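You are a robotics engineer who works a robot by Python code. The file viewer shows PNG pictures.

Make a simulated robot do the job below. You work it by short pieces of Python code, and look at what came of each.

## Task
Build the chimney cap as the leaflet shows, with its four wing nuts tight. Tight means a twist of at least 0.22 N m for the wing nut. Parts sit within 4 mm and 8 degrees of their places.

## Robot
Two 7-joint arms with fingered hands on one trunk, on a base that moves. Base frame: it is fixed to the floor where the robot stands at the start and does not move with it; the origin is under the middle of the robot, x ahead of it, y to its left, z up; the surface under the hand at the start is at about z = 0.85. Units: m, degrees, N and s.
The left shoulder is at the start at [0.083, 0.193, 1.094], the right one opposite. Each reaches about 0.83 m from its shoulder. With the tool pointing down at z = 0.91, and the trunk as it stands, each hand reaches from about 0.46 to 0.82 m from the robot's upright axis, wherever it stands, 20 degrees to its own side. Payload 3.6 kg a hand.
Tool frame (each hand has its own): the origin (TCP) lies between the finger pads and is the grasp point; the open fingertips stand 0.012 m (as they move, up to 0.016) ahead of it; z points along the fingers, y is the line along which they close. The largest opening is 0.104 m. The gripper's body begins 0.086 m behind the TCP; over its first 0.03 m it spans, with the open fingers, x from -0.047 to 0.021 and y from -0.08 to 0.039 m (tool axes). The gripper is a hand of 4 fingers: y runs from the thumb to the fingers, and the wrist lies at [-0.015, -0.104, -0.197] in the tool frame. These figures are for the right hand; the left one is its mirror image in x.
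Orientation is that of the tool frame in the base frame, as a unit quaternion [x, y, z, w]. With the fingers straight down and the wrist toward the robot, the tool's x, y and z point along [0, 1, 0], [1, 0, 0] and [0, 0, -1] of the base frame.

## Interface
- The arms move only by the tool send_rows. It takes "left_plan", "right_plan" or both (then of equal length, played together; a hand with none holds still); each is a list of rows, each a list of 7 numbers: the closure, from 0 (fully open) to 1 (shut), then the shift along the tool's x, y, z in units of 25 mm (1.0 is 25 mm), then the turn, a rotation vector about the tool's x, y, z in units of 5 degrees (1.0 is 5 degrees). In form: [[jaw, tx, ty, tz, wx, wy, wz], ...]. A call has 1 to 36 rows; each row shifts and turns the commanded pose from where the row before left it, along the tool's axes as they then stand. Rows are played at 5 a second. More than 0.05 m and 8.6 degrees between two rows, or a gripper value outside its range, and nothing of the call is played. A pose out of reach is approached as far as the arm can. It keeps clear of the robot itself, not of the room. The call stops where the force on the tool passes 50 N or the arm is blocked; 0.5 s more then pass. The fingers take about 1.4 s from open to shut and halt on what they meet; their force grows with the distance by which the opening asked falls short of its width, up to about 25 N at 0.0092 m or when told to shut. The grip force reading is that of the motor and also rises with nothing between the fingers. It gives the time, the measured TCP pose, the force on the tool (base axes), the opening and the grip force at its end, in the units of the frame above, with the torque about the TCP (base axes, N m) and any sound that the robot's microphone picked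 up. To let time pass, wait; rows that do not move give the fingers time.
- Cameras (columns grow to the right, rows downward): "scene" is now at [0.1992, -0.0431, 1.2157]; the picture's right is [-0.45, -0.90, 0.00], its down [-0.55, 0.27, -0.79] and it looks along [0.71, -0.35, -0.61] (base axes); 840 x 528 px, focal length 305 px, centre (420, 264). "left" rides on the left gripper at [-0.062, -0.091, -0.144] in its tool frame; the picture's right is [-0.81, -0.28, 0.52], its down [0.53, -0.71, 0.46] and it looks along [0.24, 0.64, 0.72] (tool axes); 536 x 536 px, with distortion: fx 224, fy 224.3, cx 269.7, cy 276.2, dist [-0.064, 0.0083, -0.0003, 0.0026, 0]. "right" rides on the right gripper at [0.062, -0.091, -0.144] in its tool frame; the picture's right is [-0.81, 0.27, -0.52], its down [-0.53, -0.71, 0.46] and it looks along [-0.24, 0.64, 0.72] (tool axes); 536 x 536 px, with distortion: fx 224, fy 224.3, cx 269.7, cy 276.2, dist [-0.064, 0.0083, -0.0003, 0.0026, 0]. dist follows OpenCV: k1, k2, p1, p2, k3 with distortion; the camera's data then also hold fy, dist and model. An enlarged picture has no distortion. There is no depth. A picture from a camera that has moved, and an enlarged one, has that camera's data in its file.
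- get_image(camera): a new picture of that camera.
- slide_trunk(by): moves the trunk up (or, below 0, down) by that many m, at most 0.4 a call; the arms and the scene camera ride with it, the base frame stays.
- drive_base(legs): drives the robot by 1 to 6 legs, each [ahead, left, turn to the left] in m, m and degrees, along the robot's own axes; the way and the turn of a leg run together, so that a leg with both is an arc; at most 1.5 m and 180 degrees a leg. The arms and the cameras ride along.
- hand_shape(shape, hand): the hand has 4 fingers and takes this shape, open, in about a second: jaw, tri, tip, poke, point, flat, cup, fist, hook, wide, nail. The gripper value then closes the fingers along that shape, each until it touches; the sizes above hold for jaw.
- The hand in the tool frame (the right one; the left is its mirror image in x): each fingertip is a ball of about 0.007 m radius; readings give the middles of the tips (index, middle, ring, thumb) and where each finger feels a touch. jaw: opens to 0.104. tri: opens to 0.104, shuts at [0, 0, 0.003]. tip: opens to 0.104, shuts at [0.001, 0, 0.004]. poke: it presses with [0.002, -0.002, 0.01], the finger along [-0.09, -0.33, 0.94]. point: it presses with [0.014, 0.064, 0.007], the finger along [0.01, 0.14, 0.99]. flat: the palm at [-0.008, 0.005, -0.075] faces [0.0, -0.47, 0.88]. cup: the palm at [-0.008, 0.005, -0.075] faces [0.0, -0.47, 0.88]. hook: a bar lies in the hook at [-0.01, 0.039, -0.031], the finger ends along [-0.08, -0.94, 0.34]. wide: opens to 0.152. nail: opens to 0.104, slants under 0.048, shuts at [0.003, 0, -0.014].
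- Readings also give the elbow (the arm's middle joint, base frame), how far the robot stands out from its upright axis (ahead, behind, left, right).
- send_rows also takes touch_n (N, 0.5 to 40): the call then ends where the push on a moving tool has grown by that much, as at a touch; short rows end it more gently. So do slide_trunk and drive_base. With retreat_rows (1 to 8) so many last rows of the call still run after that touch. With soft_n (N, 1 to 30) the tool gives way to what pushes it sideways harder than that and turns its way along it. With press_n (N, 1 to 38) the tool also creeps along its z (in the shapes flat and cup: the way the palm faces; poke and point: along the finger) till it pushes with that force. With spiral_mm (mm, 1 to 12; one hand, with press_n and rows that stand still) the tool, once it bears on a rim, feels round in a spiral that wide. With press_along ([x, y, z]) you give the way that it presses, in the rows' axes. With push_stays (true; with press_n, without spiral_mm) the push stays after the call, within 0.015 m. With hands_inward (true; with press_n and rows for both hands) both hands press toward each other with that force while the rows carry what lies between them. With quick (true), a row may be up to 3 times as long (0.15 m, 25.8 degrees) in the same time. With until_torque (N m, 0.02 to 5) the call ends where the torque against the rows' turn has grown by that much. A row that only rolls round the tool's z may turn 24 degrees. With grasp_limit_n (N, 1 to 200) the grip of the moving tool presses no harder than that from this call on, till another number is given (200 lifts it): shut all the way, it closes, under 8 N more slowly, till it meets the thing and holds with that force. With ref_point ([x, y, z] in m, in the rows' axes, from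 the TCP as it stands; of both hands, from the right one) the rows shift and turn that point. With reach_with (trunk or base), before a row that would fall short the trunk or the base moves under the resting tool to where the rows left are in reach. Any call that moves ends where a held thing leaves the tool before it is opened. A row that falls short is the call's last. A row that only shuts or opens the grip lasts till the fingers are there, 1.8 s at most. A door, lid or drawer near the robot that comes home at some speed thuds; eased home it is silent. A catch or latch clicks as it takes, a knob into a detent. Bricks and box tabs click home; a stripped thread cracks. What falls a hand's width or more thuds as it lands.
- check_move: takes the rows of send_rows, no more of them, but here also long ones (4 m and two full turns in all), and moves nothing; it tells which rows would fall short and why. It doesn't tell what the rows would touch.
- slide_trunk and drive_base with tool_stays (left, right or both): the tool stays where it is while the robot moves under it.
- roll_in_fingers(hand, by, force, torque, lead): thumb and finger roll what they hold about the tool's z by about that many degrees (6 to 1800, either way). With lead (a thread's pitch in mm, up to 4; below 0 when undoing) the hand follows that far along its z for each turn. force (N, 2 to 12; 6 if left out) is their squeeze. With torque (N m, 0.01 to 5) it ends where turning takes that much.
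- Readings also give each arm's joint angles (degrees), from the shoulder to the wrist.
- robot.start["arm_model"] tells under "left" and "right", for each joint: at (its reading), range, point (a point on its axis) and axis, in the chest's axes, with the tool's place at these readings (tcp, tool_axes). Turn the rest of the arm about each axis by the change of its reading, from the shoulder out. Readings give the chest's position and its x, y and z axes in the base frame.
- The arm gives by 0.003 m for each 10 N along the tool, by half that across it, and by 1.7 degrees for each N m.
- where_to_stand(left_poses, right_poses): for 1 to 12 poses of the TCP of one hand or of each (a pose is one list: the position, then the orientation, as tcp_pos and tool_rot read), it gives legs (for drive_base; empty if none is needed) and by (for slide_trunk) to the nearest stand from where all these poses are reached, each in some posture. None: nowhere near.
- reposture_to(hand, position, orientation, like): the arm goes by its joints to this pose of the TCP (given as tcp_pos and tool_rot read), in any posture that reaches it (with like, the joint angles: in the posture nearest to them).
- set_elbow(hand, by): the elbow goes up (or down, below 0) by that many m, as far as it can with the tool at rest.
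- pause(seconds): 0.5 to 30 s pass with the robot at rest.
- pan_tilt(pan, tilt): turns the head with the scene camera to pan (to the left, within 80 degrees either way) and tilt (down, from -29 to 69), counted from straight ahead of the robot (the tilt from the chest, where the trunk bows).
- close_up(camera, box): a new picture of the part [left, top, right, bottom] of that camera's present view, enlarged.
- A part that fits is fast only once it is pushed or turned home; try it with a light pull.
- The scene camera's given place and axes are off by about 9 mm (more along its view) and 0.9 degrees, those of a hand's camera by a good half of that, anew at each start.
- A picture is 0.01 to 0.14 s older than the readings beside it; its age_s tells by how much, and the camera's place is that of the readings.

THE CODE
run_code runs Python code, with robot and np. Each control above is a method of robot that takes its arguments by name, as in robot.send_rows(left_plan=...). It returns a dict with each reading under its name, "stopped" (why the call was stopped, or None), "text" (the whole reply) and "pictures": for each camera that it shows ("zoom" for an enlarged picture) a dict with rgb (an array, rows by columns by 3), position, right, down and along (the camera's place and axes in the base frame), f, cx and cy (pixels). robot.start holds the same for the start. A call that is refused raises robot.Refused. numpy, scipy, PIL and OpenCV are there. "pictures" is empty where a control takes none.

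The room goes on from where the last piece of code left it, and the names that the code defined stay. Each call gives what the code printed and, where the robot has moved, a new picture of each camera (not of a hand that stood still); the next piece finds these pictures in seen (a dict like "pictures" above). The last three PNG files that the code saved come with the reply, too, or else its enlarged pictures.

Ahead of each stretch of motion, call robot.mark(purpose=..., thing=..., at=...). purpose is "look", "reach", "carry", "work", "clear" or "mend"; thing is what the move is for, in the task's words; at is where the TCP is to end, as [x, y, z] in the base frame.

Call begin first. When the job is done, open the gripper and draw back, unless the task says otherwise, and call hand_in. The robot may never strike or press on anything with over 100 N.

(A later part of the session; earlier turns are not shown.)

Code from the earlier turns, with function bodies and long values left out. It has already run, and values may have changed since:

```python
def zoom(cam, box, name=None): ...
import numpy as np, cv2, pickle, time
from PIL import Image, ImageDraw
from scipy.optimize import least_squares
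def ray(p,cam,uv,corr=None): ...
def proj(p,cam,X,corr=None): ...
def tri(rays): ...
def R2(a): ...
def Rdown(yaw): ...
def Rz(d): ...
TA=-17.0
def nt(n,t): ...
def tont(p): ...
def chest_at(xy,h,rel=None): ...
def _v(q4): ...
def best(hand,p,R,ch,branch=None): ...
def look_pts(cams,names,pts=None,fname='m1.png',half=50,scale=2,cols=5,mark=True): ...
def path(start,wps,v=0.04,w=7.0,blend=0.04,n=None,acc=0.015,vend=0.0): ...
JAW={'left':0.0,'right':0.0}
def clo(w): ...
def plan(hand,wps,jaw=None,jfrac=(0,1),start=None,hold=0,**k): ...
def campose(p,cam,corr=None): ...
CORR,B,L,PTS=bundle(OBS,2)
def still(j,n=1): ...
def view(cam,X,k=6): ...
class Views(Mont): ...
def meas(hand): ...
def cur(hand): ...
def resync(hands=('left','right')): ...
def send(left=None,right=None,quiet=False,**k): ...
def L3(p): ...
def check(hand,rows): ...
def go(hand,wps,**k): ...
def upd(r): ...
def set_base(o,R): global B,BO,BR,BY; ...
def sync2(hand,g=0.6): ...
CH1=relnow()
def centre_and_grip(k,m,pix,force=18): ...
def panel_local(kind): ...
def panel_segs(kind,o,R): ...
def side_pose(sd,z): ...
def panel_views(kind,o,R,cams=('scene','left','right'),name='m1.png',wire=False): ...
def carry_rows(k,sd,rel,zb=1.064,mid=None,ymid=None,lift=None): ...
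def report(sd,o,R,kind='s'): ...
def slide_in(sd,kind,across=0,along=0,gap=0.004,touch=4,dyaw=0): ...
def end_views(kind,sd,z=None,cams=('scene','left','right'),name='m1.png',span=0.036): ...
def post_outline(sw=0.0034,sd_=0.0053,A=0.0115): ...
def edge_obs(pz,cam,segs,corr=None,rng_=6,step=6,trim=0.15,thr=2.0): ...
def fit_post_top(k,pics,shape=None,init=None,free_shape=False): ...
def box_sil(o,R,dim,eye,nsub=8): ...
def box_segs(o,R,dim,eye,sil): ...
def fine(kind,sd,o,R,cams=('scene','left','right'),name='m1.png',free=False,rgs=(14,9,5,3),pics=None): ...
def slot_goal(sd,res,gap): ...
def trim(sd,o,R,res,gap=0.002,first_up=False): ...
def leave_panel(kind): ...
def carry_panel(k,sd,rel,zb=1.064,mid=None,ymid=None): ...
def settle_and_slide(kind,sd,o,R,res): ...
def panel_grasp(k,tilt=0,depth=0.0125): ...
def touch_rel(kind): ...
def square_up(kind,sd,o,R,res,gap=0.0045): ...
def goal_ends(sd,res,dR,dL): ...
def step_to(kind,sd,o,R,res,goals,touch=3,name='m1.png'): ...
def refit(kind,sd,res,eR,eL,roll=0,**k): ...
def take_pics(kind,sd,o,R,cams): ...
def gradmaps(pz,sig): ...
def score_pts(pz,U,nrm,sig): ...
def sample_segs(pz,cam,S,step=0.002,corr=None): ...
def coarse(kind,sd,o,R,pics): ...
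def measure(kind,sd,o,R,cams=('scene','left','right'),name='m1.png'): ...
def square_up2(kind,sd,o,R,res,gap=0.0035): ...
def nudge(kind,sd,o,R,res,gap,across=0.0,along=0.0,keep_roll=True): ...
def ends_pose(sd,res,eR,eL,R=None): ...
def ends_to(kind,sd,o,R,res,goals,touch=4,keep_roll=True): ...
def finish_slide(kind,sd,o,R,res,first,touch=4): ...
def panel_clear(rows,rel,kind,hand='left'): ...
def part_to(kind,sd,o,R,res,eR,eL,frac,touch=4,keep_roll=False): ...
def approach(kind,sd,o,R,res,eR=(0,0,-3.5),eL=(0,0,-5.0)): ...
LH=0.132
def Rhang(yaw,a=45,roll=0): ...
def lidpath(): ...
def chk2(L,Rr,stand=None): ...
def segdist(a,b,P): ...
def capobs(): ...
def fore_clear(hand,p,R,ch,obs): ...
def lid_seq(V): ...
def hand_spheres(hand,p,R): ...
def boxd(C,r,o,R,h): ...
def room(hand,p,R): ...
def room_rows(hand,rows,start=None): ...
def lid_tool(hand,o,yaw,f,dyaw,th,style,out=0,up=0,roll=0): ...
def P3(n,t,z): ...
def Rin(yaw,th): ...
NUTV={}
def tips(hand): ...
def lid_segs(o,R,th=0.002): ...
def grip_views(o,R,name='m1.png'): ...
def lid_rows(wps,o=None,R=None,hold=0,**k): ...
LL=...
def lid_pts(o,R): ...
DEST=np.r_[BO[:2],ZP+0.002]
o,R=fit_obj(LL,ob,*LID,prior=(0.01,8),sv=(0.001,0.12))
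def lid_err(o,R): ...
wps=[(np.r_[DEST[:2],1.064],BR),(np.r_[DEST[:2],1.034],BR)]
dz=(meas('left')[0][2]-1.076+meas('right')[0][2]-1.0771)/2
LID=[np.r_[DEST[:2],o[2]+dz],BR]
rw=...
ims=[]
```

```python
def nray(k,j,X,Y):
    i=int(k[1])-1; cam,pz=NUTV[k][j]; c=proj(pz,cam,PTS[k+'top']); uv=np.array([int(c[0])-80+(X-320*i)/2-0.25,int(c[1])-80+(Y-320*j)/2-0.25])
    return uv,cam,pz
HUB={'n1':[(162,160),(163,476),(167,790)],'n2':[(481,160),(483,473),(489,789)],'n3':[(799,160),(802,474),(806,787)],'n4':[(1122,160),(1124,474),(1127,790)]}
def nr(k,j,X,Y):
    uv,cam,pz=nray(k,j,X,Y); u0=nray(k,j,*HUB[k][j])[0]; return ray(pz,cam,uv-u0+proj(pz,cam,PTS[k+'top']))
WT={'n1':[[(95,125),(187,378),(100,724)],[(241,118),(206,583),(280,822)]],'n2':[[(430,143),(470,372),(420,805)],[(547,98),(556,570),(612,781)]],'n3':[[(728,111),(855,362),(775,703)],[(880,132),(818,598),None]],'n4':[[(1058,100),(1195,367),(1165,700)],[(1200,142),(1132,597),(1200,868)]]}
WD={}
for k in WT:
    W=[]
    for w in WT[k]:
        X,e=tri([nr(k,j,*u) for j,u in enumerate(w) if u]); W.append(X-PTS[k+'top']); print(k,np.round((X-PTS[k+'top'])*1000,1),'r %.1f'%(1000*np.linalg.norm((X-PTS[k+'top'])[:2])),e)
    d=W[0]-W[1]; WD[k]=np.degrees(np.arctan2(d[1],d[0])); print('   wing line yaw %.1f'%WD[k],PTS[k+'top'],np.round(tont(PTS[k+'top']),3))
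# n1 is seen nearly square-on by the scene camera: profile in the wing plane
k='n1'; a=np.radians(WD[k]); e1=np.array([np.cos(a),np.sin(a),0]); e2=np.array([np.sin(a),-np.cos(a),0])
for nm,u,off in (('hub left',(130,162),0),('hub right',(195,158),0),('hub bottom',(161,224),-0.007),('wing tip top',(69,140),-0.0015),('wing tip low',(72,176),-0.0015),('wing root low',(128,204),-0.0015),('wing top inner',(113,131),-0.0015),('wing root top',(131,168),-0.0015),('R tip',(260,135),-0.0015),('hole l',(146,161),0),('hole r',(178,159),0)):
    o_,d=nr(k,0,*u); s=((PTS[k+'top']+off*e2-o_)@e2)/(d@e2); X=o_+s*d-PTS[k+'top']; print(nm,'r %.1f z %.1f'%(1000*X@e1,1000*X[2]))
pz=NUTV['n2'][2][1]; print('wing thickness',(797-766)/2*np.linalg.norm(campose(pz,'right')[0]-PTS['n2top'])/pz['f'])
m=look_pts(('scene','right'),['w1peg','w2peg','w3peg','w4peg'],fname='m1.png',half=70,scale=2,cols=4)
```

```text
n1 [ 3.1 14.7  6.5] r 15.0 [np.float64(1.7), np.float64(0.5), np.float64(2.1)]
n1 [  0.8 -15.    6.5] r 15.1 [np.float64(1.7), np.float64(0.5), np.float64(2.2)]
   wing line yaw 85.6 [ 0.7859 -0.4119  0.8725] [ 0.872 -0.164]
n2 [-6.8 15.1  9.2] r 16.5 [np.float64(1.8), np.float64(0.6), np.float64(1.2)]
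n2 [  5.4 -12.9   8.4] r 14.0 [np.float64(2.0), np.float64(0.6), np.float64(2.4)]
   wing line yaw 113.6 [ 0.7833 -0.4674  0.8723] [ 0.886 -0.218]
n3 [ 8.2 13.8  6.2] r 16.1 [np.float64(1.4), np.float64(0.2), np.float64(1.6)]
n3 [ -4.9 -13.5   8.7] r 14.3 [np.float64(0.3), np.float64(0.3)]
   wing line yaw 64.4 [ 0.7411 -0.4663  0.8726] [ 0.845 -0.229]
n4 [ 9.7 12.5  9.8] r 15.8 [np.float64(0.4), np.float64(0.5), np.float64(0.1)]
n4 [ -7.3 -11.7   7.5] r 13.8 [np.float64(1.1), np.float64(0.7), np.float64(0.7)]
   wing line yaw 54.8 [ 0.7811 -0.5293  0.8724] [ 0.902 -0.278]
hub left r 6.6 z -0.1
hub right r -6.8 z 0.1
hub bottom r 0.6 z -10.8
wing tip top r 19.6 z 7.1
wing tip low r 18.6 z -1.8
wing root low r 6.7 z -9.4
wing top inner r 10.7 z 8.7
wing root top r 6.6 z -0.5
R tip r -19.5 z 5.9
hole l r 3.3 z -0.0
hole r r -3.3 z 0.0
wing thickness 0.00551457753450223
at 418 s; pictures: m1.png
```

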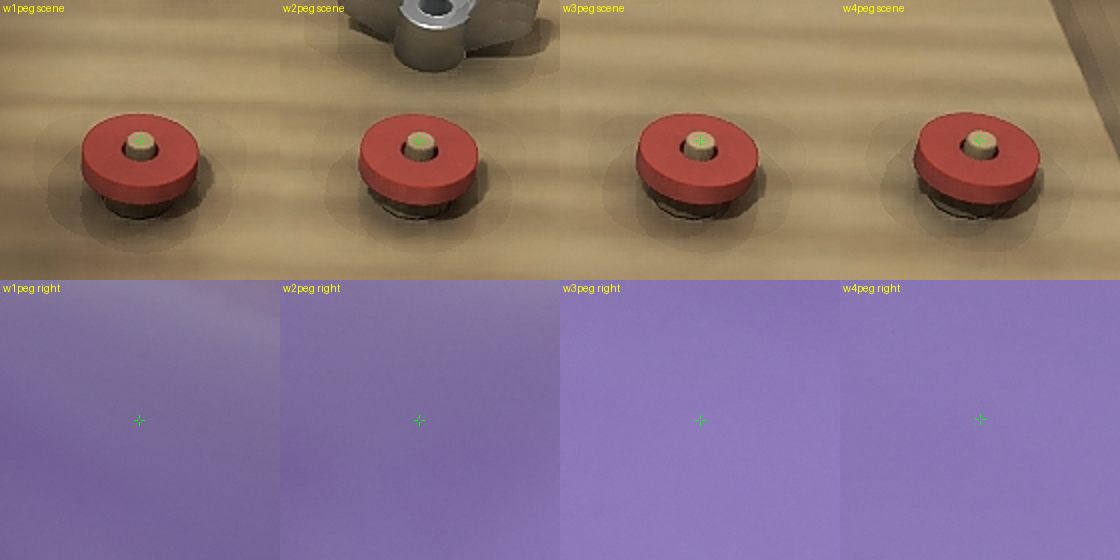

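```python
def yawmap(X,ch,st,hand='right',yaws=range(-180,181,15)):
    head=np.r_[nt(*st[:2])+R2(np.radians(TA+st[2]))@np.array([0.14,0]),1.36]; s=''
    for y in yaws:
        R=Rdown(y); m_=best(hand,X,R,ch,branch=-1)[0]; W=X+R@np.array([-0.015,-0.104,-0.197]); C=X+R@np.array([0.062,-0.091,-0.144])
        s+='h' if m_>3 and np.linalg.norm(W-head)<0.19 else ('#' if m_>15 else '+' if m_>3 else '.')
    return s
print(' '*22+'-180  -90    0    90   180')
for st in ((0.102,-0.27,53.1),(0.10,-0.27,30),(0.12,-0.15,30),(0.17,-0.09,21.7),(0.12,-0.05,20),(0.12,0.05,10),(0.12,0.15,0)):
    ch=chest_at(nt(*st[:2]),TA+st[2],CH1); print(st)
    for k in ('tNL','tNR','tFL','tFR','w1peg','w4peg','n1top','n2top','n4top'):
        print('   %-18s'%k,yawmap(PTS[k]+[0,0,0.012 if k[0]=='t' else 0],ch,st))
```

```text
-180  -90    0    90   180
(0.102, -0.27, 53.1)
   tNL                #+++..+++################
   tNR                ####++++.++.......++#####
   tFL                .......++############....
   tFR                ++++..++++#############++
   w1peg              ....################.....
   w4peg              ..+###############+......
   n1top              .......##########........
   n2top              ......+#########+........
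   n4top              ......+#########.........
(0.1, -0.27, 30)
   tNL                ..........++##########+..
   tNR                ##+++++++##hhh+++########
   tFL                ..........+#######.......
   tFR                .....++###############+..
   w1peg              .......###########.......
   w4peg              .....############+.......
   n1top              ..........####+..........
   n2top              .........+####+..........
   n4top              .........#####...........
(0.12, -0.15, 30)
   tNL                #++++.+++################
   tNR                #####++..h.........++####
   tFL                ......++#############+...
   tFR                +++..+++###############++
   w1peg              ....###############......
   w4peg              ...+#############........
   n1top              .......#########.........
   n2top              .......########+.........
   n4top              .......########..........
(0.17, -0.09, 21.7)
   tNL                ###+++++++hhhhhhh+#######
   tNR                #####hhh............+++##
   tFL                .....++################+.
   tFR                ++++.++++#+++++#########+
   w1peg              ..+++################....
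   w4peg              ..################.......
   n1top              .....+###########........
   n2top              .....+##########+........
   n4top              .....+#########+.........
(0.12, -0.05, 20)
   tNL                ####+++++#hhhhhh++#######
   tNR                ####++h...........+++####
   tFL                .....++###############+..
   tFR                +++.+++################++
   w1peg              ....##############.......
   w4peg              ....+##########..........
   n1top              .......########..........
   n2top              .......#######...........
   n4top              ........#####............
(0.12, 0.05, 10)
   tNL                ####++.hhhhh....++#######
   tNR                #++++............++######
   tFL                ...+++################++.
   tFR                +..++++###############+++
   w1peg              ....+###########+........
   w4peg              ......#######............
   n1top              ........#####+...........
   n2top              ........+###.............
   n4top              .........................
(0.12, 0.15, 0)
   tNL                ###++..hh.......++#######
   tNR                ++++.+.........++#######+
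   tFL                ...++################++..
   tFR                +.+++###############+++++
   w1peg              ......########+..........
   w4peg              .........................
   n1top              .........................
   n2top              .........................
   n4top              .........................
at 418 s; pictures: none, as the robot has not moved
```

```python
LTOP=1.0385
def room(hand,p,R):
    C,r=hand_spheres(hand,p,R); Rb=Rz(TA); Lc=(C-np.r_[BO[:2],LTOP])@BR
    pyr=np.maximum(-Lc[:,2]-np.clip(0.045*(1-np.abs(Lc[:,:2]).max(1)/0.08),0,1),0)*0.87-r; pyr=np.where(np.abs(Lc[:,:2]).max(1)<0.08,pyr,1)
    cap=min(boxd(C,r,np.r_[BO[:2],0.976],BR,[0.106,0.106,0.06]).min(),boxd(C,r,np.r_[BO[:2],0.9145],BR,[0.115,0.115,0.0015]).min(),boxd(C,r,np.r_[BO[:2],LTOP-0.001],BR,[LH,LH,0.001]).min(),pyr.min())
    rods=min((segdist(PTS['t'+k],PTS['t'+k]-[0,0,0.03],C)-r-0.003).min() for k in ('NL','NR','FL','FR'))
    a,b,c=PTS['leafBL'],PTS['leafTL'],PTS['leafTR']; e1=(c-b)/np.linalg.norm(c-b); e2=(b-a)-e1*((b-a)@e1); H=np.linalg.norm(e2); e2/=H
    leaf=boxd(C,r,(b+c)/2-e2*H/2,np.array([e1,e2,np.cross(e1,e2)]).T,[np.linalg.norm(c-b)/2,H/2,0.003]).min()
    junk=min(boxd(C,r,np.r_[nt(0.52,-0.66),0.92],Rb,[0.15,0.195,0.075]).min(),boxd(C,r,np.r_[nt(0.83,-0.65),0.875],Rb,[0.1,0.17,0.025]).min())
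    return cap,rods,leaf,junk
def outward(hand):
    z=cur(hand)[1][:,2].copy(); z[2]=0; return -z/np.linalg.norm(z)
pl,Rl=cur('left'); pr_,Rr_=cur('right'); ul,ur=outward('left'),outward('right')
wl=[(pl+0.055*ul,Rl),(pl+0.10*ul+[0,0,0.06],Rl)]
WZ=0.8697+0.0032
def wgrasp(k,yaw=50): 
    R=Rdown(yaw); return np.r_[PTS[k+'peg'][:2],WZ]-R@np.array([0.0004,0.001,0]),R
g,Rg=wgrasp('w1')
wr=[(pr_+0.035*ur,Rr_),(P3(0.75,-0.13,1.03),Rhang(15,25)),(g+[0,0,0.085],Rg)]
N=len(path(cur('right'),wr,blend=0.02,acc=0.008))
rl=plan('left',wl,blend=0.025,acc=0.008,n=N); rr=plan('right',wr,blend=[0.012,0.04,0],acc=0.008,n=N)
print(N,robot.check_move(left_plan=rl,right_plan=rr)['text'][:300])
print(room_rows('left',rl)[:2]); print(room_rows('right',rr)); print(room('right',g,Rg))
```

```text
19 every row is in reach
left fingertips at the last pose, as now bent (base frame): [[0.398, 0.074, 1.11], [0.414, 0.08, 1.11], [0.429, 0.09, 1.11], [0.396, 0.088, 1.079]]
right fingertips at the last pose, as now bent (base frame): [[0.715, -0.37, 0.953], [0.728, -0.381, 0.953], [0.741, -0.391, 0.956
[[  5   5   5   5   5   5   7  14  24  35  47  55  62  68  74  78  81  84  84]
 [ 11  13  17  22  28  36  45  55  65  75  83  91  98 105 110 115 118 120 121]]
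[[  4   5   6   9  13  18  25  32  40  50  61  69  75  79  84  90  95  97  98]
 [ 24  31  42  43  45  51  61  72  84  97 106 107 103 104 109 116 123 127 130]
 [ 81  71  57  54  54  53  53  54  57  57  56  54  53  53  54  56  57  59  59]
 [377 379 379 374 366 358 351 344 338 330 322 316 305 282 262 246 234 227 224]]
(np.float64(0.0828637859250525), np.float64(0.12356101038160269), np.float64(0.05624946953462581), np.float64(0.18472275673765226))
at 418 s; pictures: scene
```

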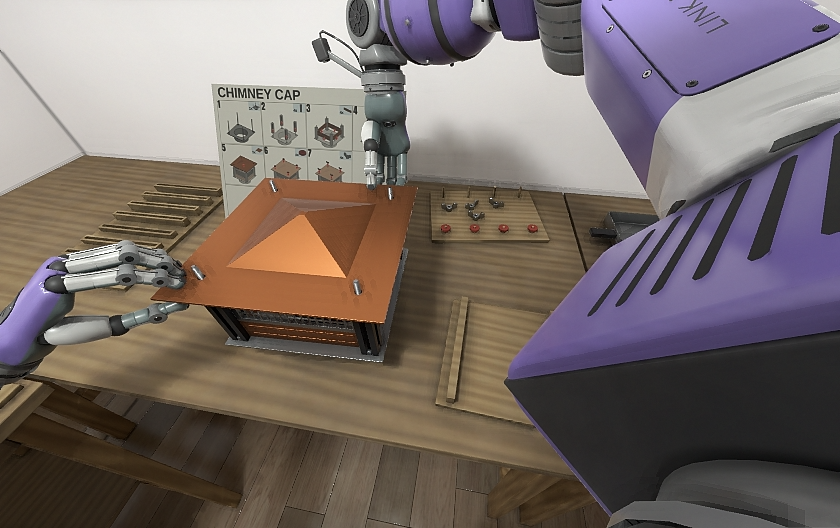

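```python
g,Rg=wgrasp('w2')
wr=[(pr_+0.035*ur,Rr_),(P3(0.75,-0.14,1.03),Rhang(12,27)),(g+[0,0,0.06],Rg)]
N=len(path(cur('right'),wr,blend=0.02,acc=0.008))
rl=plan('left',wl,blend=0.025,acc=0.008,n=N); rr=plan('right',wr,blend=[0.012,0.04,0],acc=0.008,n=N)
assert robot.check_move(left_plan=rl,right_plan=rr)['text'].startswith('every')
robot.mark(purpose='reach',thing='washer',at=L3(g))
r=send(left=rl,right=rr); assert not r['stopped']
r=upd(robot.hand_shape(shape='tri',hand='right')); JAW['right']=0.0; sync2('right')
r=go('right',[(g+[0,0,0.022],Rg)],jaw=clo(0.032),jfrac=(0,0.8),v=0.008,acc=0.004,n=7,hold=1); print(r['right_fingertips'],r['right_elbow'])
def circ(c,r,R=None,n=24,a0=0,a1=360):
    R=np.eye(3) if R is None else R; P=[c+R@np.array([r*np.cos(a),r*np.sin(a),0]) for a in np.radians(np.linspace(a0,a1,n+1))]
    return list(zip(P[:-1],P[1:]))
def part_views(c,segs,cams=('scene','right'),pts=(),k=6,name='m1.png',half=110):
    m=Views(half,2,3)
    for cam in cams: m.addv('p',cam,view(cam,c,k if cam!='right' else 4.5),c,segs=segs,pts=list(pts))
    m.save(name); return m
wc=np.r_[PTS['w2peg'][:2],0.872]
m=part_views(wc+[0,0,0.008],circ(wc,0.011),pts=tips('right')[[0,1,3]])
```

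```text
stopped: None clock 422.5 base [0.0187, -0.2881, 36.1] chest [0.0502, -0.2625, 1.2026]
left p [0.3995, 0.0844, 1.0954] yaw -53.7 z [ 0.352 -0.854 -0.383] F [0.4, -0.3, -0.4] T [0.01, 0.02, 0.02] w 0.0193 grip 0.1 q [106.1, 38.6, -96.5, 60.1, 16.5, 83.0, 78.0]
right p [0.6965, -0.4503, 0.9337] yaw 50.2 z [-0.004 -0.001 -1.   ] F [0.3, 0.6, 0.7] T [0.04, 0.01, -0.02] w 0.0221 grip 0.0 q [-15.0, 86.7, 32.1, 83.4, 106.6, -47.8, -30.6]
stopped: None clock 425.6 base [0.0187, -0.288, 36.1] chest [0.0502, -0.2623, 1.2026]
right p [0.6981, -0.4525, 0.8932] yaw 50.2 z [ 0.004 -0.001 -1.   ] F [-0.2, -0.1, 0.2] T [-0.02, 0.0, -0.03] w 0.0325 grip 0.0 q [-19.0, 90.5, 24.8, 81.3, 115.9, -37.6, -36.7]
[[0.0094, 0.0222, 0.0048], [-0.0098, 0.0232, 0.0036], [-0.0248, -0.0071, -0.055], [-0.0002, -0.0244, 0.0026]] [0.3888, -0.6393, 1.1853]
at 426 s; pictures: scene, right, left, m1.png
```

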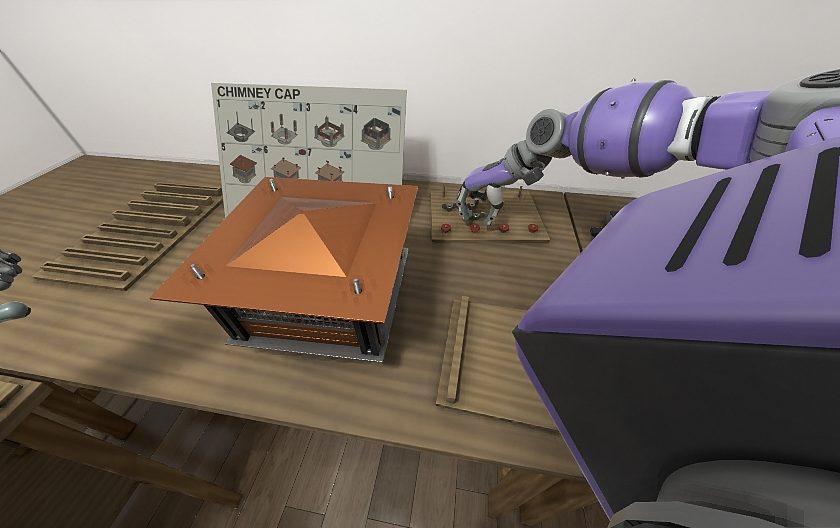

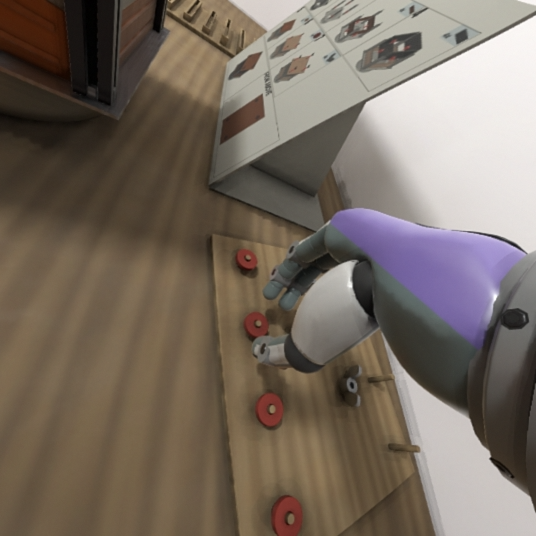

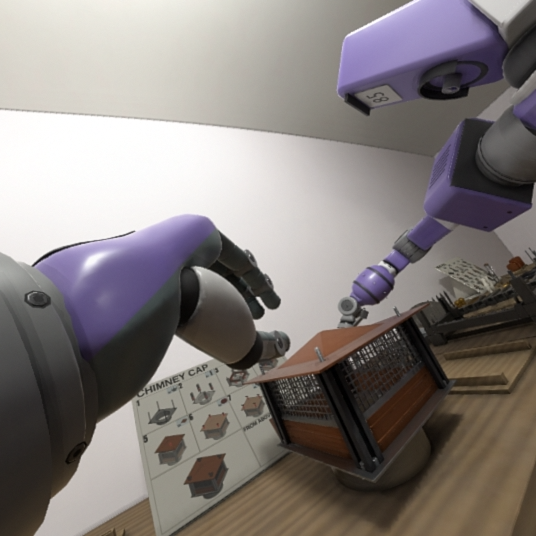

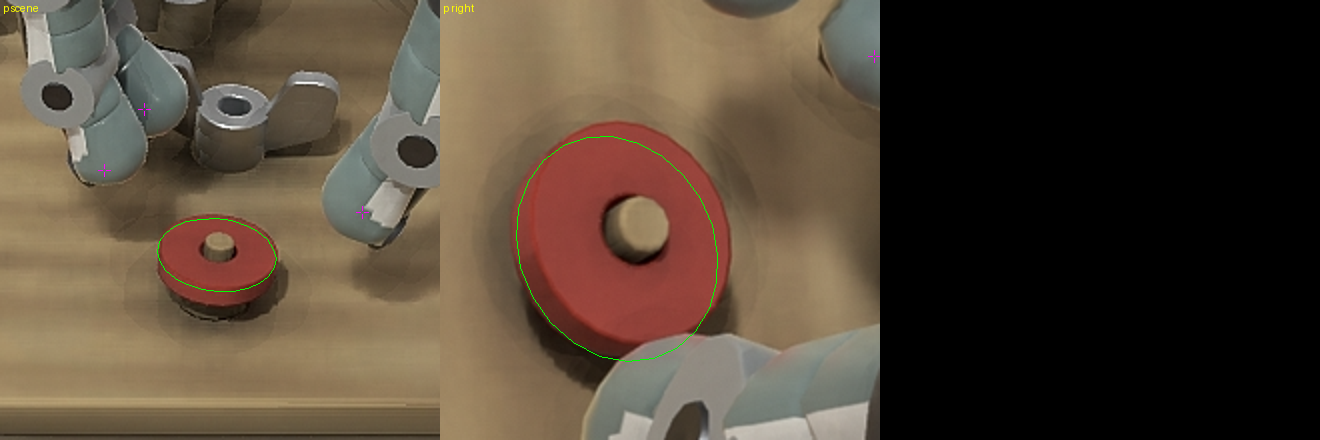

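```python
def edge_fit(pics,segs_fn,x0,prior,rgs=(14,8,4,3),thr=2.0,step=8):
    x=np.array(x0,float); prior=np.array(prior,float)
    for rg in rgs:
        O=[]
        for i,(cam,pz) in enumerate(pics):
            e=edge_obs(pz,cam,segs_fn(x,i),rng_=rg,step=step,trim=0.25,thr=thr)
            if e: O.append((i,np.array([q[0] for q in e]),np.array([q[1] for q in e]),np.array([q[2] for q in e]),np.array([q[3] for q in e])))
        def f(y):
            r=[]
            for i,j,s,uv,nr_ in O:
                S=np.array(segs_fn(y,i,x)); X=S[j,0]+s[:,None]*(S[j,1]-S[j,0]); r.append(((proj(pics[i][1],pics[i][0],X)-uv)*nr_).sum(1))
            return np.r_[np.concatenate(r),(y-x0)/prior]
        sol=least_squares(f,x,x_scale=prior,loss='cauchy',f_scale=max(1.0,rg/4)); x=sol.x
    n=len(sol.fun)-len(x); print('edges',n,'within 1.5 px',int((np.abs(sol.fun[:n])<1.5).sum()))
    return x
def cyl_segs(c,R,r,h,eye,n=9,top_all=False,ref=None):
    """c: middle of the top face; R[:,2] points from top to bottom; silhouette as seen from eye"""
    c0,R0=ref or (c,R); e=R0.T@(eye-c0); a=np.degrees(np.arctan2(e[1],e[0])); up=e[2]<0
    far,near=(a+95,a+265),(a-85,a+85); b=c+R[:,2]*h
    S=circ(c,r,R,n,*(far if up else near))+circ(b,r,R,n,*(near if up else far))
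    if top_all: S+=circ(c,r,R,n,*near)
    for s in (90,-90):
        v=R@np.array([r*np.cos(np.radians(a+s)),r*np.sin(np.radians(a+s)),0]); S.append((c+v,b+v))
    return S
RD=Rdown(0); WR,WH=0.011,0.0047
WC={k:np.r_[PTS[k+'peg'][:2],0.8724] for k in ('w1','w2','w3','w4')}
def overlay(pics,segs,cs,name='m1.png',half=110,scale=2):
    m=Views(half,scale,3)
    for (cam,pz),S,c in zip(pics,segs,cs): m.addv('p',cam,pz,c,segs=S,pts=[])
    m.save(name); return m
# the washers as the scene camera sees them
for k in WC:
    pz=view('scene',WC[k]); eye=campose(pz,'scene')[0]
    x=edge_fit([('scene',pz)],lambda x,i,x0=None:cyl_segs(WC[k]+[x[0],x[1],0],RD,x[2],x[3],eye,n=5,top_all=True),[0,0,WR,WH],[0.002,0.002,0.001,0.001],rgs=(5,3,2))
    print(k,np.round(x*1000,2)); WC[k]=WC[k]+[x[0],x[1],0]
def hand_off(ks,name='m1.png'):
    """shift that takes true positions into the frame of the hand's readings"""
    pics=[('right',view('right',WC[k],4.5)) for k in ks]; eye=campose(pics[0][1],'right')[0]
    fn=lambda x,i,x0=None:cyl_segs(WC[ks[i]]+x,RD,WR,WH,eye,top_all=True,ref=(WC[ks[i]],RD))
    x=edge_fit(pics,fn,np.zeros(3),[0.002]*3)
    overlay(pics,[fn(x,i) for i in range(len(ks))],[WC[k] for k in ks],name,half=100); print('offset mm',np.round(x*1000,1)); return x
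off=hand_off(['w1','w2','w3'])
```

```text
edges 34 within 1.5 px 34
w1 [ 0.72 -0.08 11.2   4.47]
edges 34 within 1.5 px 34
w2 [ 0.99 -0.44 11.16  4.56]
edges 34 within 1.5 px 34
w3 [ 1.04 -0.44 11.18  4.6 ]
edges 34 within 1.5 px 34
w4 [ 0.86 -0.84 11.2   4.53]
edges 178 within 1.5 px 171
offset mm [0.4 1.5 0.6]
at 426 s; pictures: m1.png
```

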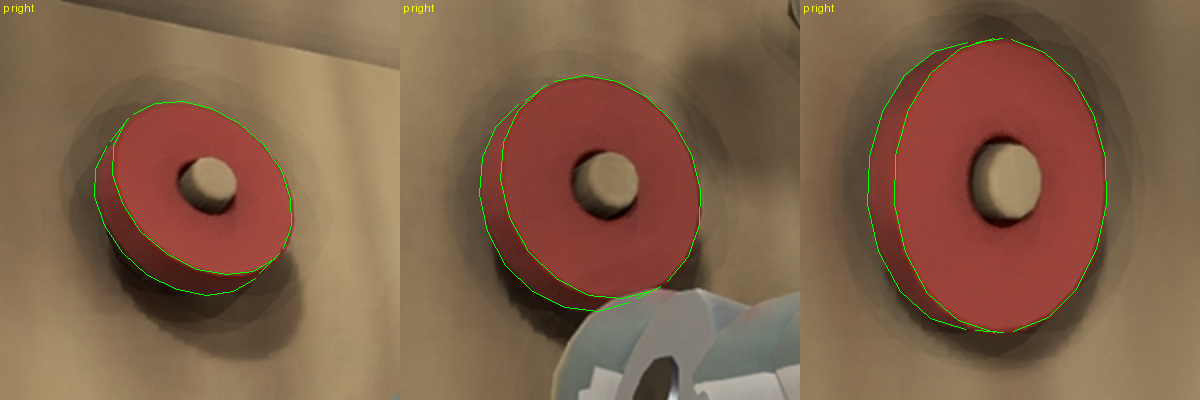

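```python
WH=0.0045
def grab_washer(k,off):
    resync(('right',)); R=cur('right')[1]; R=Rdown(np.degrees(np.arctan2(R[1,1],R[0,1])))
    g=WC[k]+off+[0,0,-WH/2+0.0034]-R@np.array([0.0,0.0008,0])
    r=go('right',[(g,R)],v=0.006,acc=0.003,hold=1,touch_n=3); print('aim',g)
    return g,R
g,Rg=grab_washer('w2',off)
off2=hand_off(['w1','w3'],'m2.png'); p,Rt=meas('right'); print('washer middle in hand',np.round(Rt.T@(WC['w2']+off2-[0,0,WH/2]-p)*1000,1))
m=part_views(WC['w2'],circ(WC['w2'],WR),pts=tips('right')[[0,1,3]])
```

```text
stopped: None clock 427.4 base [0.0187, -0.2881, 36.1] chest [0.0501, -0.2624, 1.2026]
right p [0.6972, -0.4505, 0.8752] yaw 50.1 z [-0.002  0.005 -1.   ] F [-0.7, 0.1, 0.1] T [0.0, -0.01, -0.02] w 0.0326 grip 0.1 q [-23.9, 93.9, 22.6, 79.9, 125.1, -32.2, -42.5]
aim [ 0.6981 -0.4501  0.8741]
edges 127 within 1.5 px 125
offset mm [-0.7  0.3  0.5]
washer middle in hand [-0.4  0.   4.5]
at 427 s; pictures: scene, right, m2.png, m1.png
```

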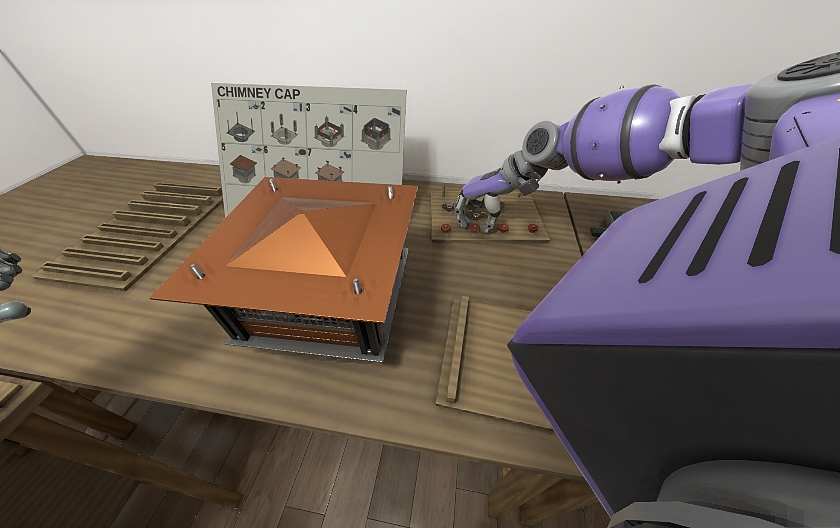

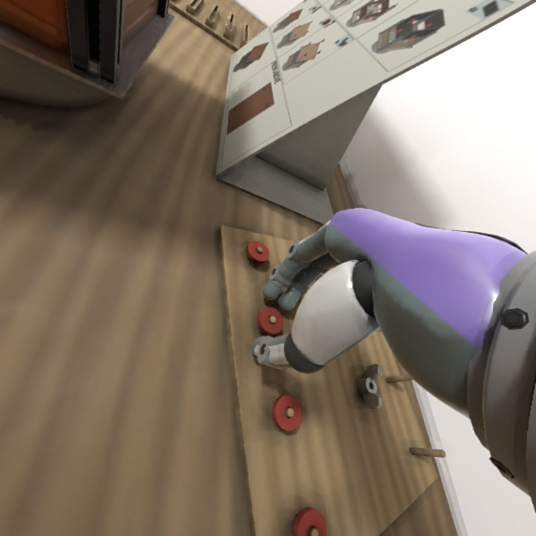

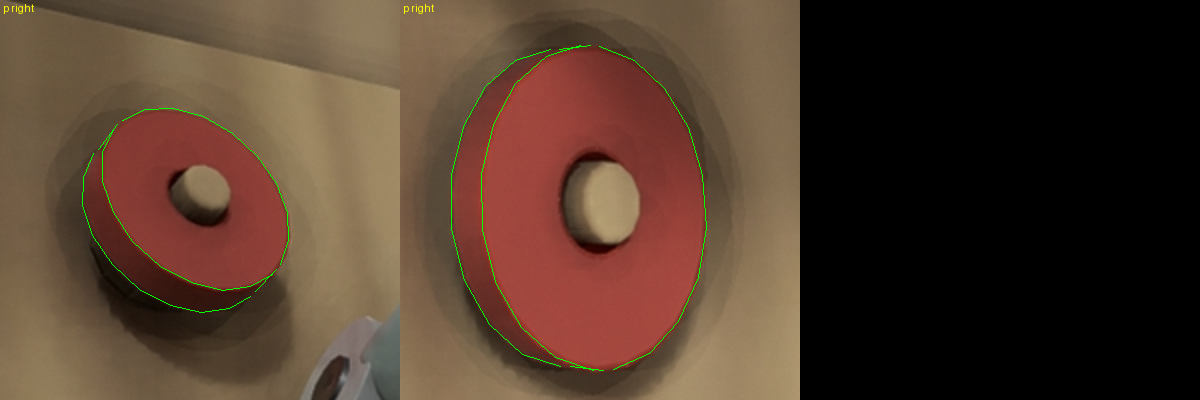

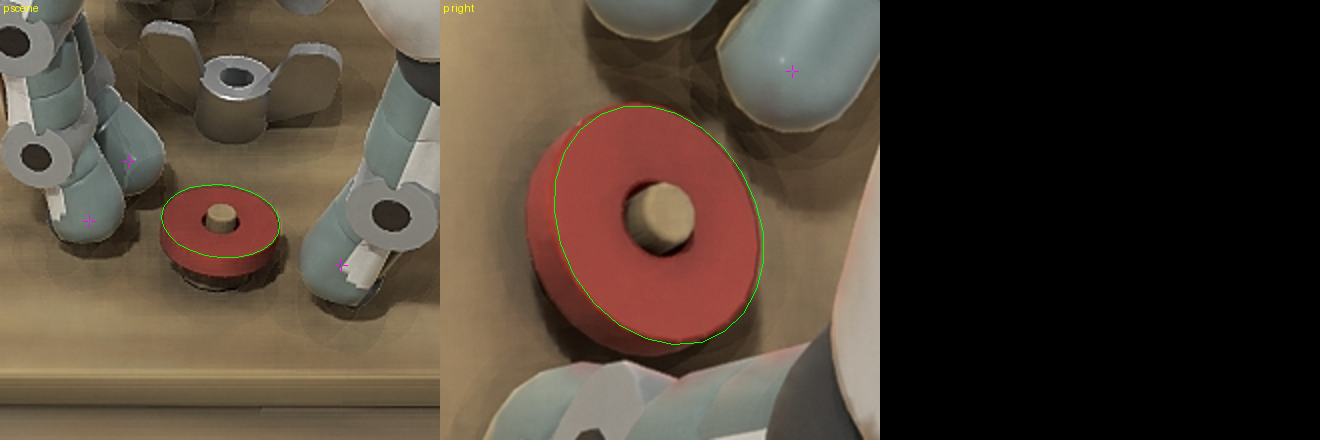

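```python
def pinch(dz,lim=5,w=0.024):
    rows=[[clo(0.028),0,0,dz/0.025,0,0,0]]+still(clo(w))+still(1.0,2)
    r=send(right=rows,grasp_limit_n=lim); print(r['right_fingertips']); return r
r=pinch(0.0014)
m=part_views(WC['w2'],circ(WC['w2'],WR),pts=tips('right')[[0,1,3]])
```

```text
stopped: None clock 429.4 base [0.0187, -0.288, 36.1] chest [0.0502, -0.2624, 1.2026]
right p [0.6969, -0.4486, 0.8741] yaw 50.1 z [-0.002  0.005 -1.   ] F [-0.2, -0.9, -0.3] T [-0.03, 0.0, -0.02] w 0.0146 grip 3.6 q [-24.4, 94.2, 22.6, 79.8, 125.9, -31.8, -43.0]
   right_mean force : [-0.14, -0.13, -0.04]
   right_touch : [[0.0043, 0.0094, 0.0041], [-0.0052, 0.0109, 0.0032], None, [0.0014, -0.0101, 0.003]]
[[0.0085, 0.014, 0.0041], [-0.0078, 0.0143, 0.0039], [-0.026, -0.0056, -0.0605], [-0.0002, -0.0166, 0.0031]]
at 429 s; pictures: scene, right, m1.png
```

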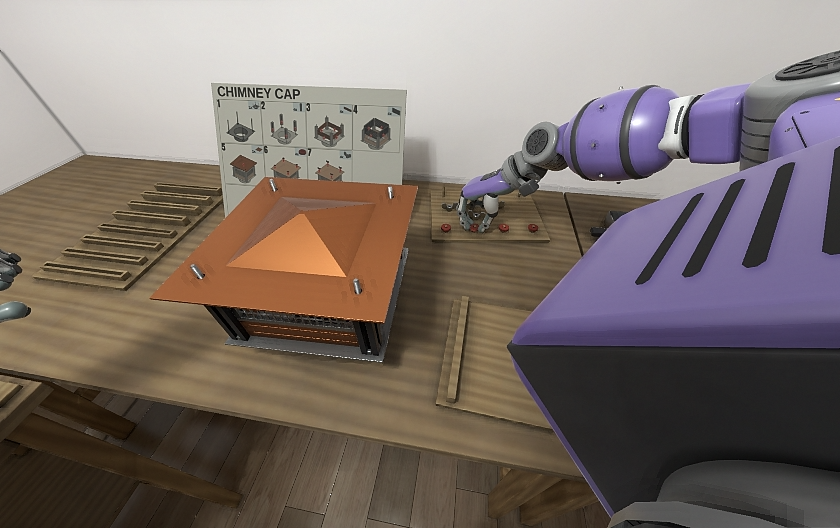

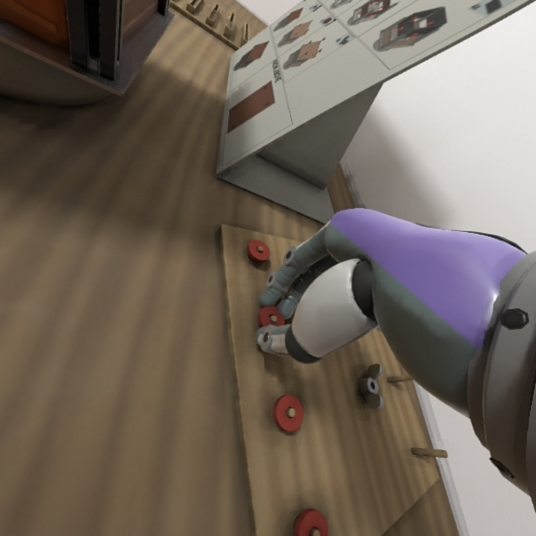

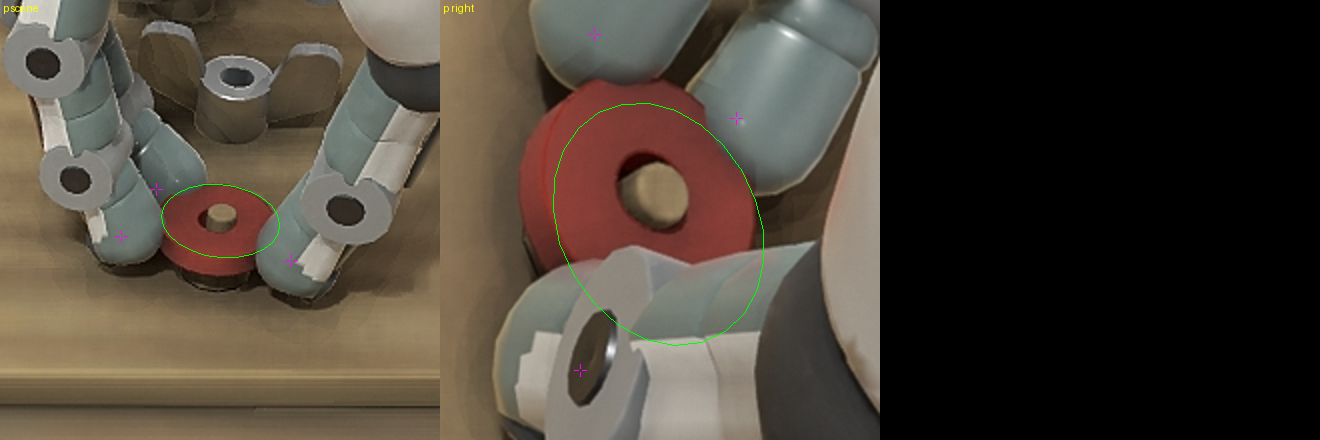

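```python
def carry_small(k,yaw,zt,thing,inh=(0,0,0),via=None,zhi=1.10,lift=0.03,go_=True):
    p,R=cur('right'); Rt=Rdown(yaw); t=np.r_[PTS['t'+k][:2],zt]-Rt@np.r_[inh[0],inh[1],0]
    d=t[:2]-p[:2]; d/=np.linalg.norm(d)
    e=next(s for s in np.arange(0,0.5,0.005) if np.abs((np.r_[p[:2]+s*d,0]-BO)@BR)[:2].max()<LH+0.06)
    y0=np.degrees(np.arctan2(R[1,1],R[0,1])); L_=np.linalg.norm(t[:2]-p[:2])
    wps=[(p+[0,0,lift],R),(np.r_[p[:2]+max(e-0.01,0)*d,zhi],Rdown(y0+(yaw-y0)*0.55))]+(via or [])+[(np.r_[t[:2],max(zhi-0.005,zt+0.025)],Rt),(t,Rt)]
    rows=plan('right',wps,v=0.032,acc=0.007,blend=[0.015,0.04]+[0.04]*len(via or [])+[0.018,0],hold=2)
    rm=room_rows('right',rows); print(len(rows),'room',rm[0].min(),rm[1][:-7].min(),rm[2].min(),rm[3].min())
    assert check('right',rows) and rm[[0,2,3]].min()>5
    if not go_: return rows
    robot.mark(purpose='carry',thing=thing,at=L3(t-[0,0,0.018]))
    r=send(right=rows); assert not r['stopped']; print(r['right_fingertips'],r['right_elbow']); return t,Rt
t,Rt=carry_small('FR',55,1.069,'washer',inh=(0,-0.0005))
p,Rt=meas('right'); wc=p+Rt@np.array([0,-0.0005,0.0012])
rod_segs=lambda k,eye:cyl_segs(PTS['t'+k]-[0,0,0.0012],RD,0.0029,0.016,eye,n=1)[2:]
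m=part_views(wc-[0,0,0.008],circ(wc,WR),cams=('scene','right','left'),pts=[PTS['tFR']])
```

```text
20 room 19 49 108 140
stopped: None clock 433.5 base [0.0187, -0.288, 36.1] chest [0.0502, -0.2608, 1.1996]
right p [0.59, -0.2643, 1.0694] yaw 54.6 z [-0.001 -0.002 -1.   ] F [0.0, 0.3, -0.5] T [-0.02, -0.04, -0.02] w 0.016 grip 4.0 q [-6.3, 101.1, 40.7, 114.6, 92.4, -57.3, 15.8]
   right_mean force : [-0.5, -0.26, -0.16]
   right_touch : [[0.0049, 0.0118, 0.0026], [-0.0051, 0.01, 0.0045], None, [0.0006, -0.0086, 0.0025]]
[[0.0098, 0.0155, 0.003], [-0.0078, 0.0143, 0.0039], [-0.025, -0.0066, -0.062], [-0.0005, -0.0146, 0.0026]] [0.4073, -0.6153, 1.2456]
at 434 s; pictures: scene, right, m1.png
```

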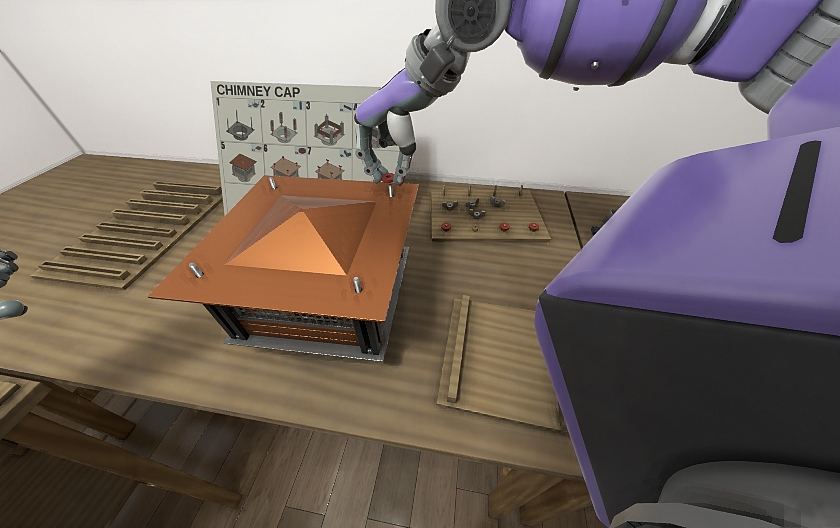

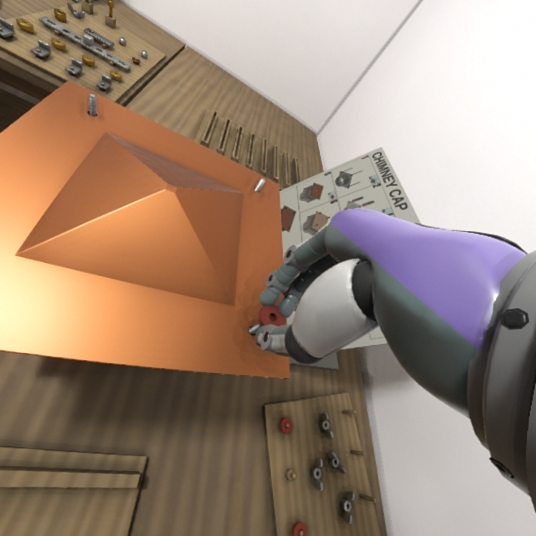

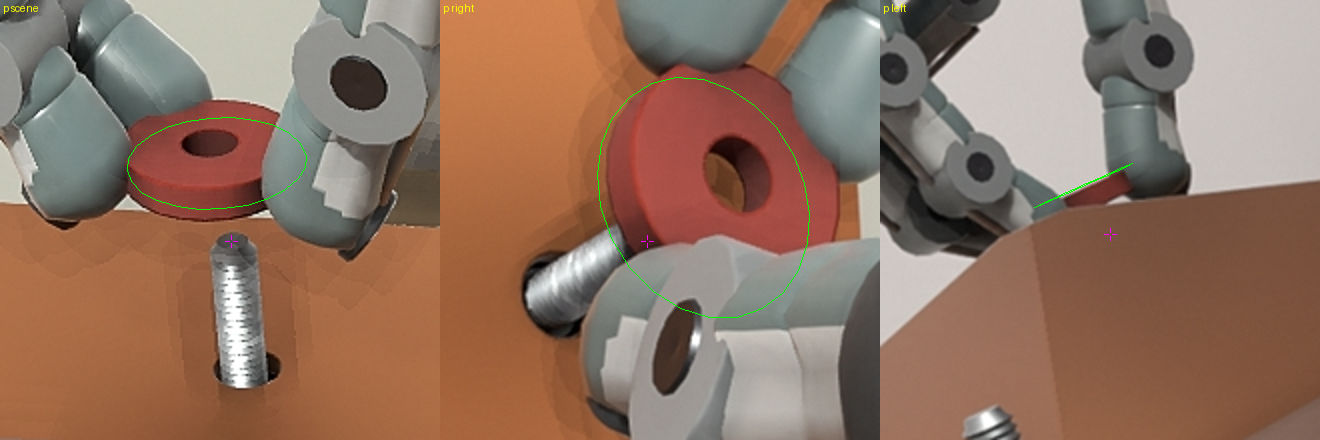

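```python
def colour(pz,uv):
    u=np.clip(np.round(uv).astype(int),1,np.array(pz['rgb'].shape[1::-1])-2); c=pz['rgb'][u[1]-1:u[1]+2,u[0]-1:u[0]+2].reshape(-1,3).mean(0)+1
    if c[0]>1.75*c[1] and c[1]<1.3*c[2]: return 'r'
    if c[0]>1.2*c[1] and c[1]>1.22*c[2] and c[0]>1.7*c[2]: return 'o'
    if c.max()<1.22*c.min() and not (c[1]>1.09*c[0]): return 'g'
    return 'x'
OKC={'w':lambda a,b:'r' in (a,b) and 'x' not in (a,b),'wx':lambda a,b:'r' in (a,b),'rod':lambda a,b:{a,b}=={'o','g'},'lid':lambda a,b:'o' in (a,b),'n':lambda a,b:'g' in (a,b),'any':lambda a,b:True}
def fit2(pics,model,x0,prior,rgs=(22,12,6,4,3),step=7):
    """model(x,i,xref) -> list of (a,b,class)"""
    x=np.array(x0,float); prior=np.array(prior,float)
    for rg in rgs:
        O=[]; xr=x.copy()
        for i,(cam,pz) in enumerate(pics):
            S=model(x,i,xr); r_=max(3,int(rg*(0.5 if cam=='scene' else 1)))
            e=[q for q in edge_obs(pz,cam,[s[:2] for s in S],rng_=r_,step=step,trim=0.22,thr=2.0) if OKC[S[q[0]][2]](colour(pz,q[2]+4*q[3]),colour(pz,q[2]-4*q[3]))]
            if e: O.append((i,np.array([q[0] for q in e]),np.array([q[1] for q in e]),np.array([q[2] for q in e]),np.array([q[3] for q in e])))
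        def f(y):
            r=[]
            for i,j,s,uv,nr_ in O:
                S=np.array([q[:2] for q in model(y,i,xr)]); X=S[j,0]+s[:,None]*(S[j,1]-S[j,0]); r.append(((proj(pics[i][1],pics[i][0],X)-uv)*nr_).sum(1))
            return np.r_[np.concatenate(r),(y-x0)/prior*1.5]
        sol=least_squares(f,x,x_scale=prior,loss='cauchy',f_scale=max(1.0,rg/4),max_nfev=15); x=sol.x
    n=len(sol.fun)-len(x); sd=np.sqrt(np.diag(np.linalg.inv(sol.jac.T@sol.jac)))
    print('edges per picture',{o[0]:len(o[1]) for o in O},'within 1.5 px %d/%d'%(int((np.abs(sol.fun[:n])<1.5).sum()),n))
    return x,sd
def tag(S,c): return [(a,b,c) for a,b in S]
LIDP=[np.r_[BO[:2],LTOP],BR.copy()]
def lid_edges(k,o=None,R=None,L=0.05):
    o=LIDP[0] if o is None else o; R=LIDP[1] if R is None else R
    c=np.array(LL['l'+k],float); return [(o+R@c,o+R@(c-[np.sign(c[0])*L,0,0])),(o+R@c,o+R@(c-[0,np.sign(c[1])*L,0]))]
def rod_model(k,eye,X=None,tip=True,low=0.016):
    X=PTS['t'+k] if X is None else X
    S=tag(cyl_segs(X-[0,0,0.0015],RD,0.0029,low-0.0015,eye,n=1)[2:],'rod')
    return S+(tag(circ(X,0.0021,RD,6),'any') if tip else [])
def hole_model(k,o=None,R=None):
    o=LIDP[0] if o is None else o; R=LIDP[1] if R is None else R
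    return tag(circ(o+R@np.array(LL['h'+k]),0.0045,R,10),'lid')
# the seated lid and the rods as the scene camera sees them
K4=('NL','NR','FL','FR')
pics=[('scene',view('scene',PTS['t'+k]-[0,0,0.012])) for k in K4]; eye=campose(pics[0][1],'scene')[0]
def mdl(x,i,xr):
    k=K4[i]; o_=LIDP[0]+x[:3]; R_=Rz(x[3])@LIDP[1]; X=BO+np.r_[x[4:6],0]+Rz(x[6])@(PTS['t'+k]-BO)
    return tag(lid_edges(k,o_,R_),'lid')+tag(circ(o_+R_@np.array(LL['h'+k]),x[7],R_,10),'lid')+rod_model(k,eye,X)
x,sd=fit2(pics,mdl,[0,0,0,0,0,0,0,0.0046],[0.002,0.002,0.001,1,0.001,0.001,0.5,0.001],rgs=(10,6,6))
print(np.round(x*[1e3,1e3,1e3,1,1e3,1e3,1,1e3],2))
m=overlay(pics,[[s[:2] for s in mdl(x,i,x)] for i in range(4)],[PTS['t'+k]-[0,0,0.012] for k in K4],half=100)
```

```text
edges per picture {0: 92, 1: 92, 2: 67, 3: 54} within 1.5 px 291/305
[-0.46 -0.42  0.7  -0.11  0.07 -0.03  0.    4.47]
at 434 s; pictures: m1.png
```

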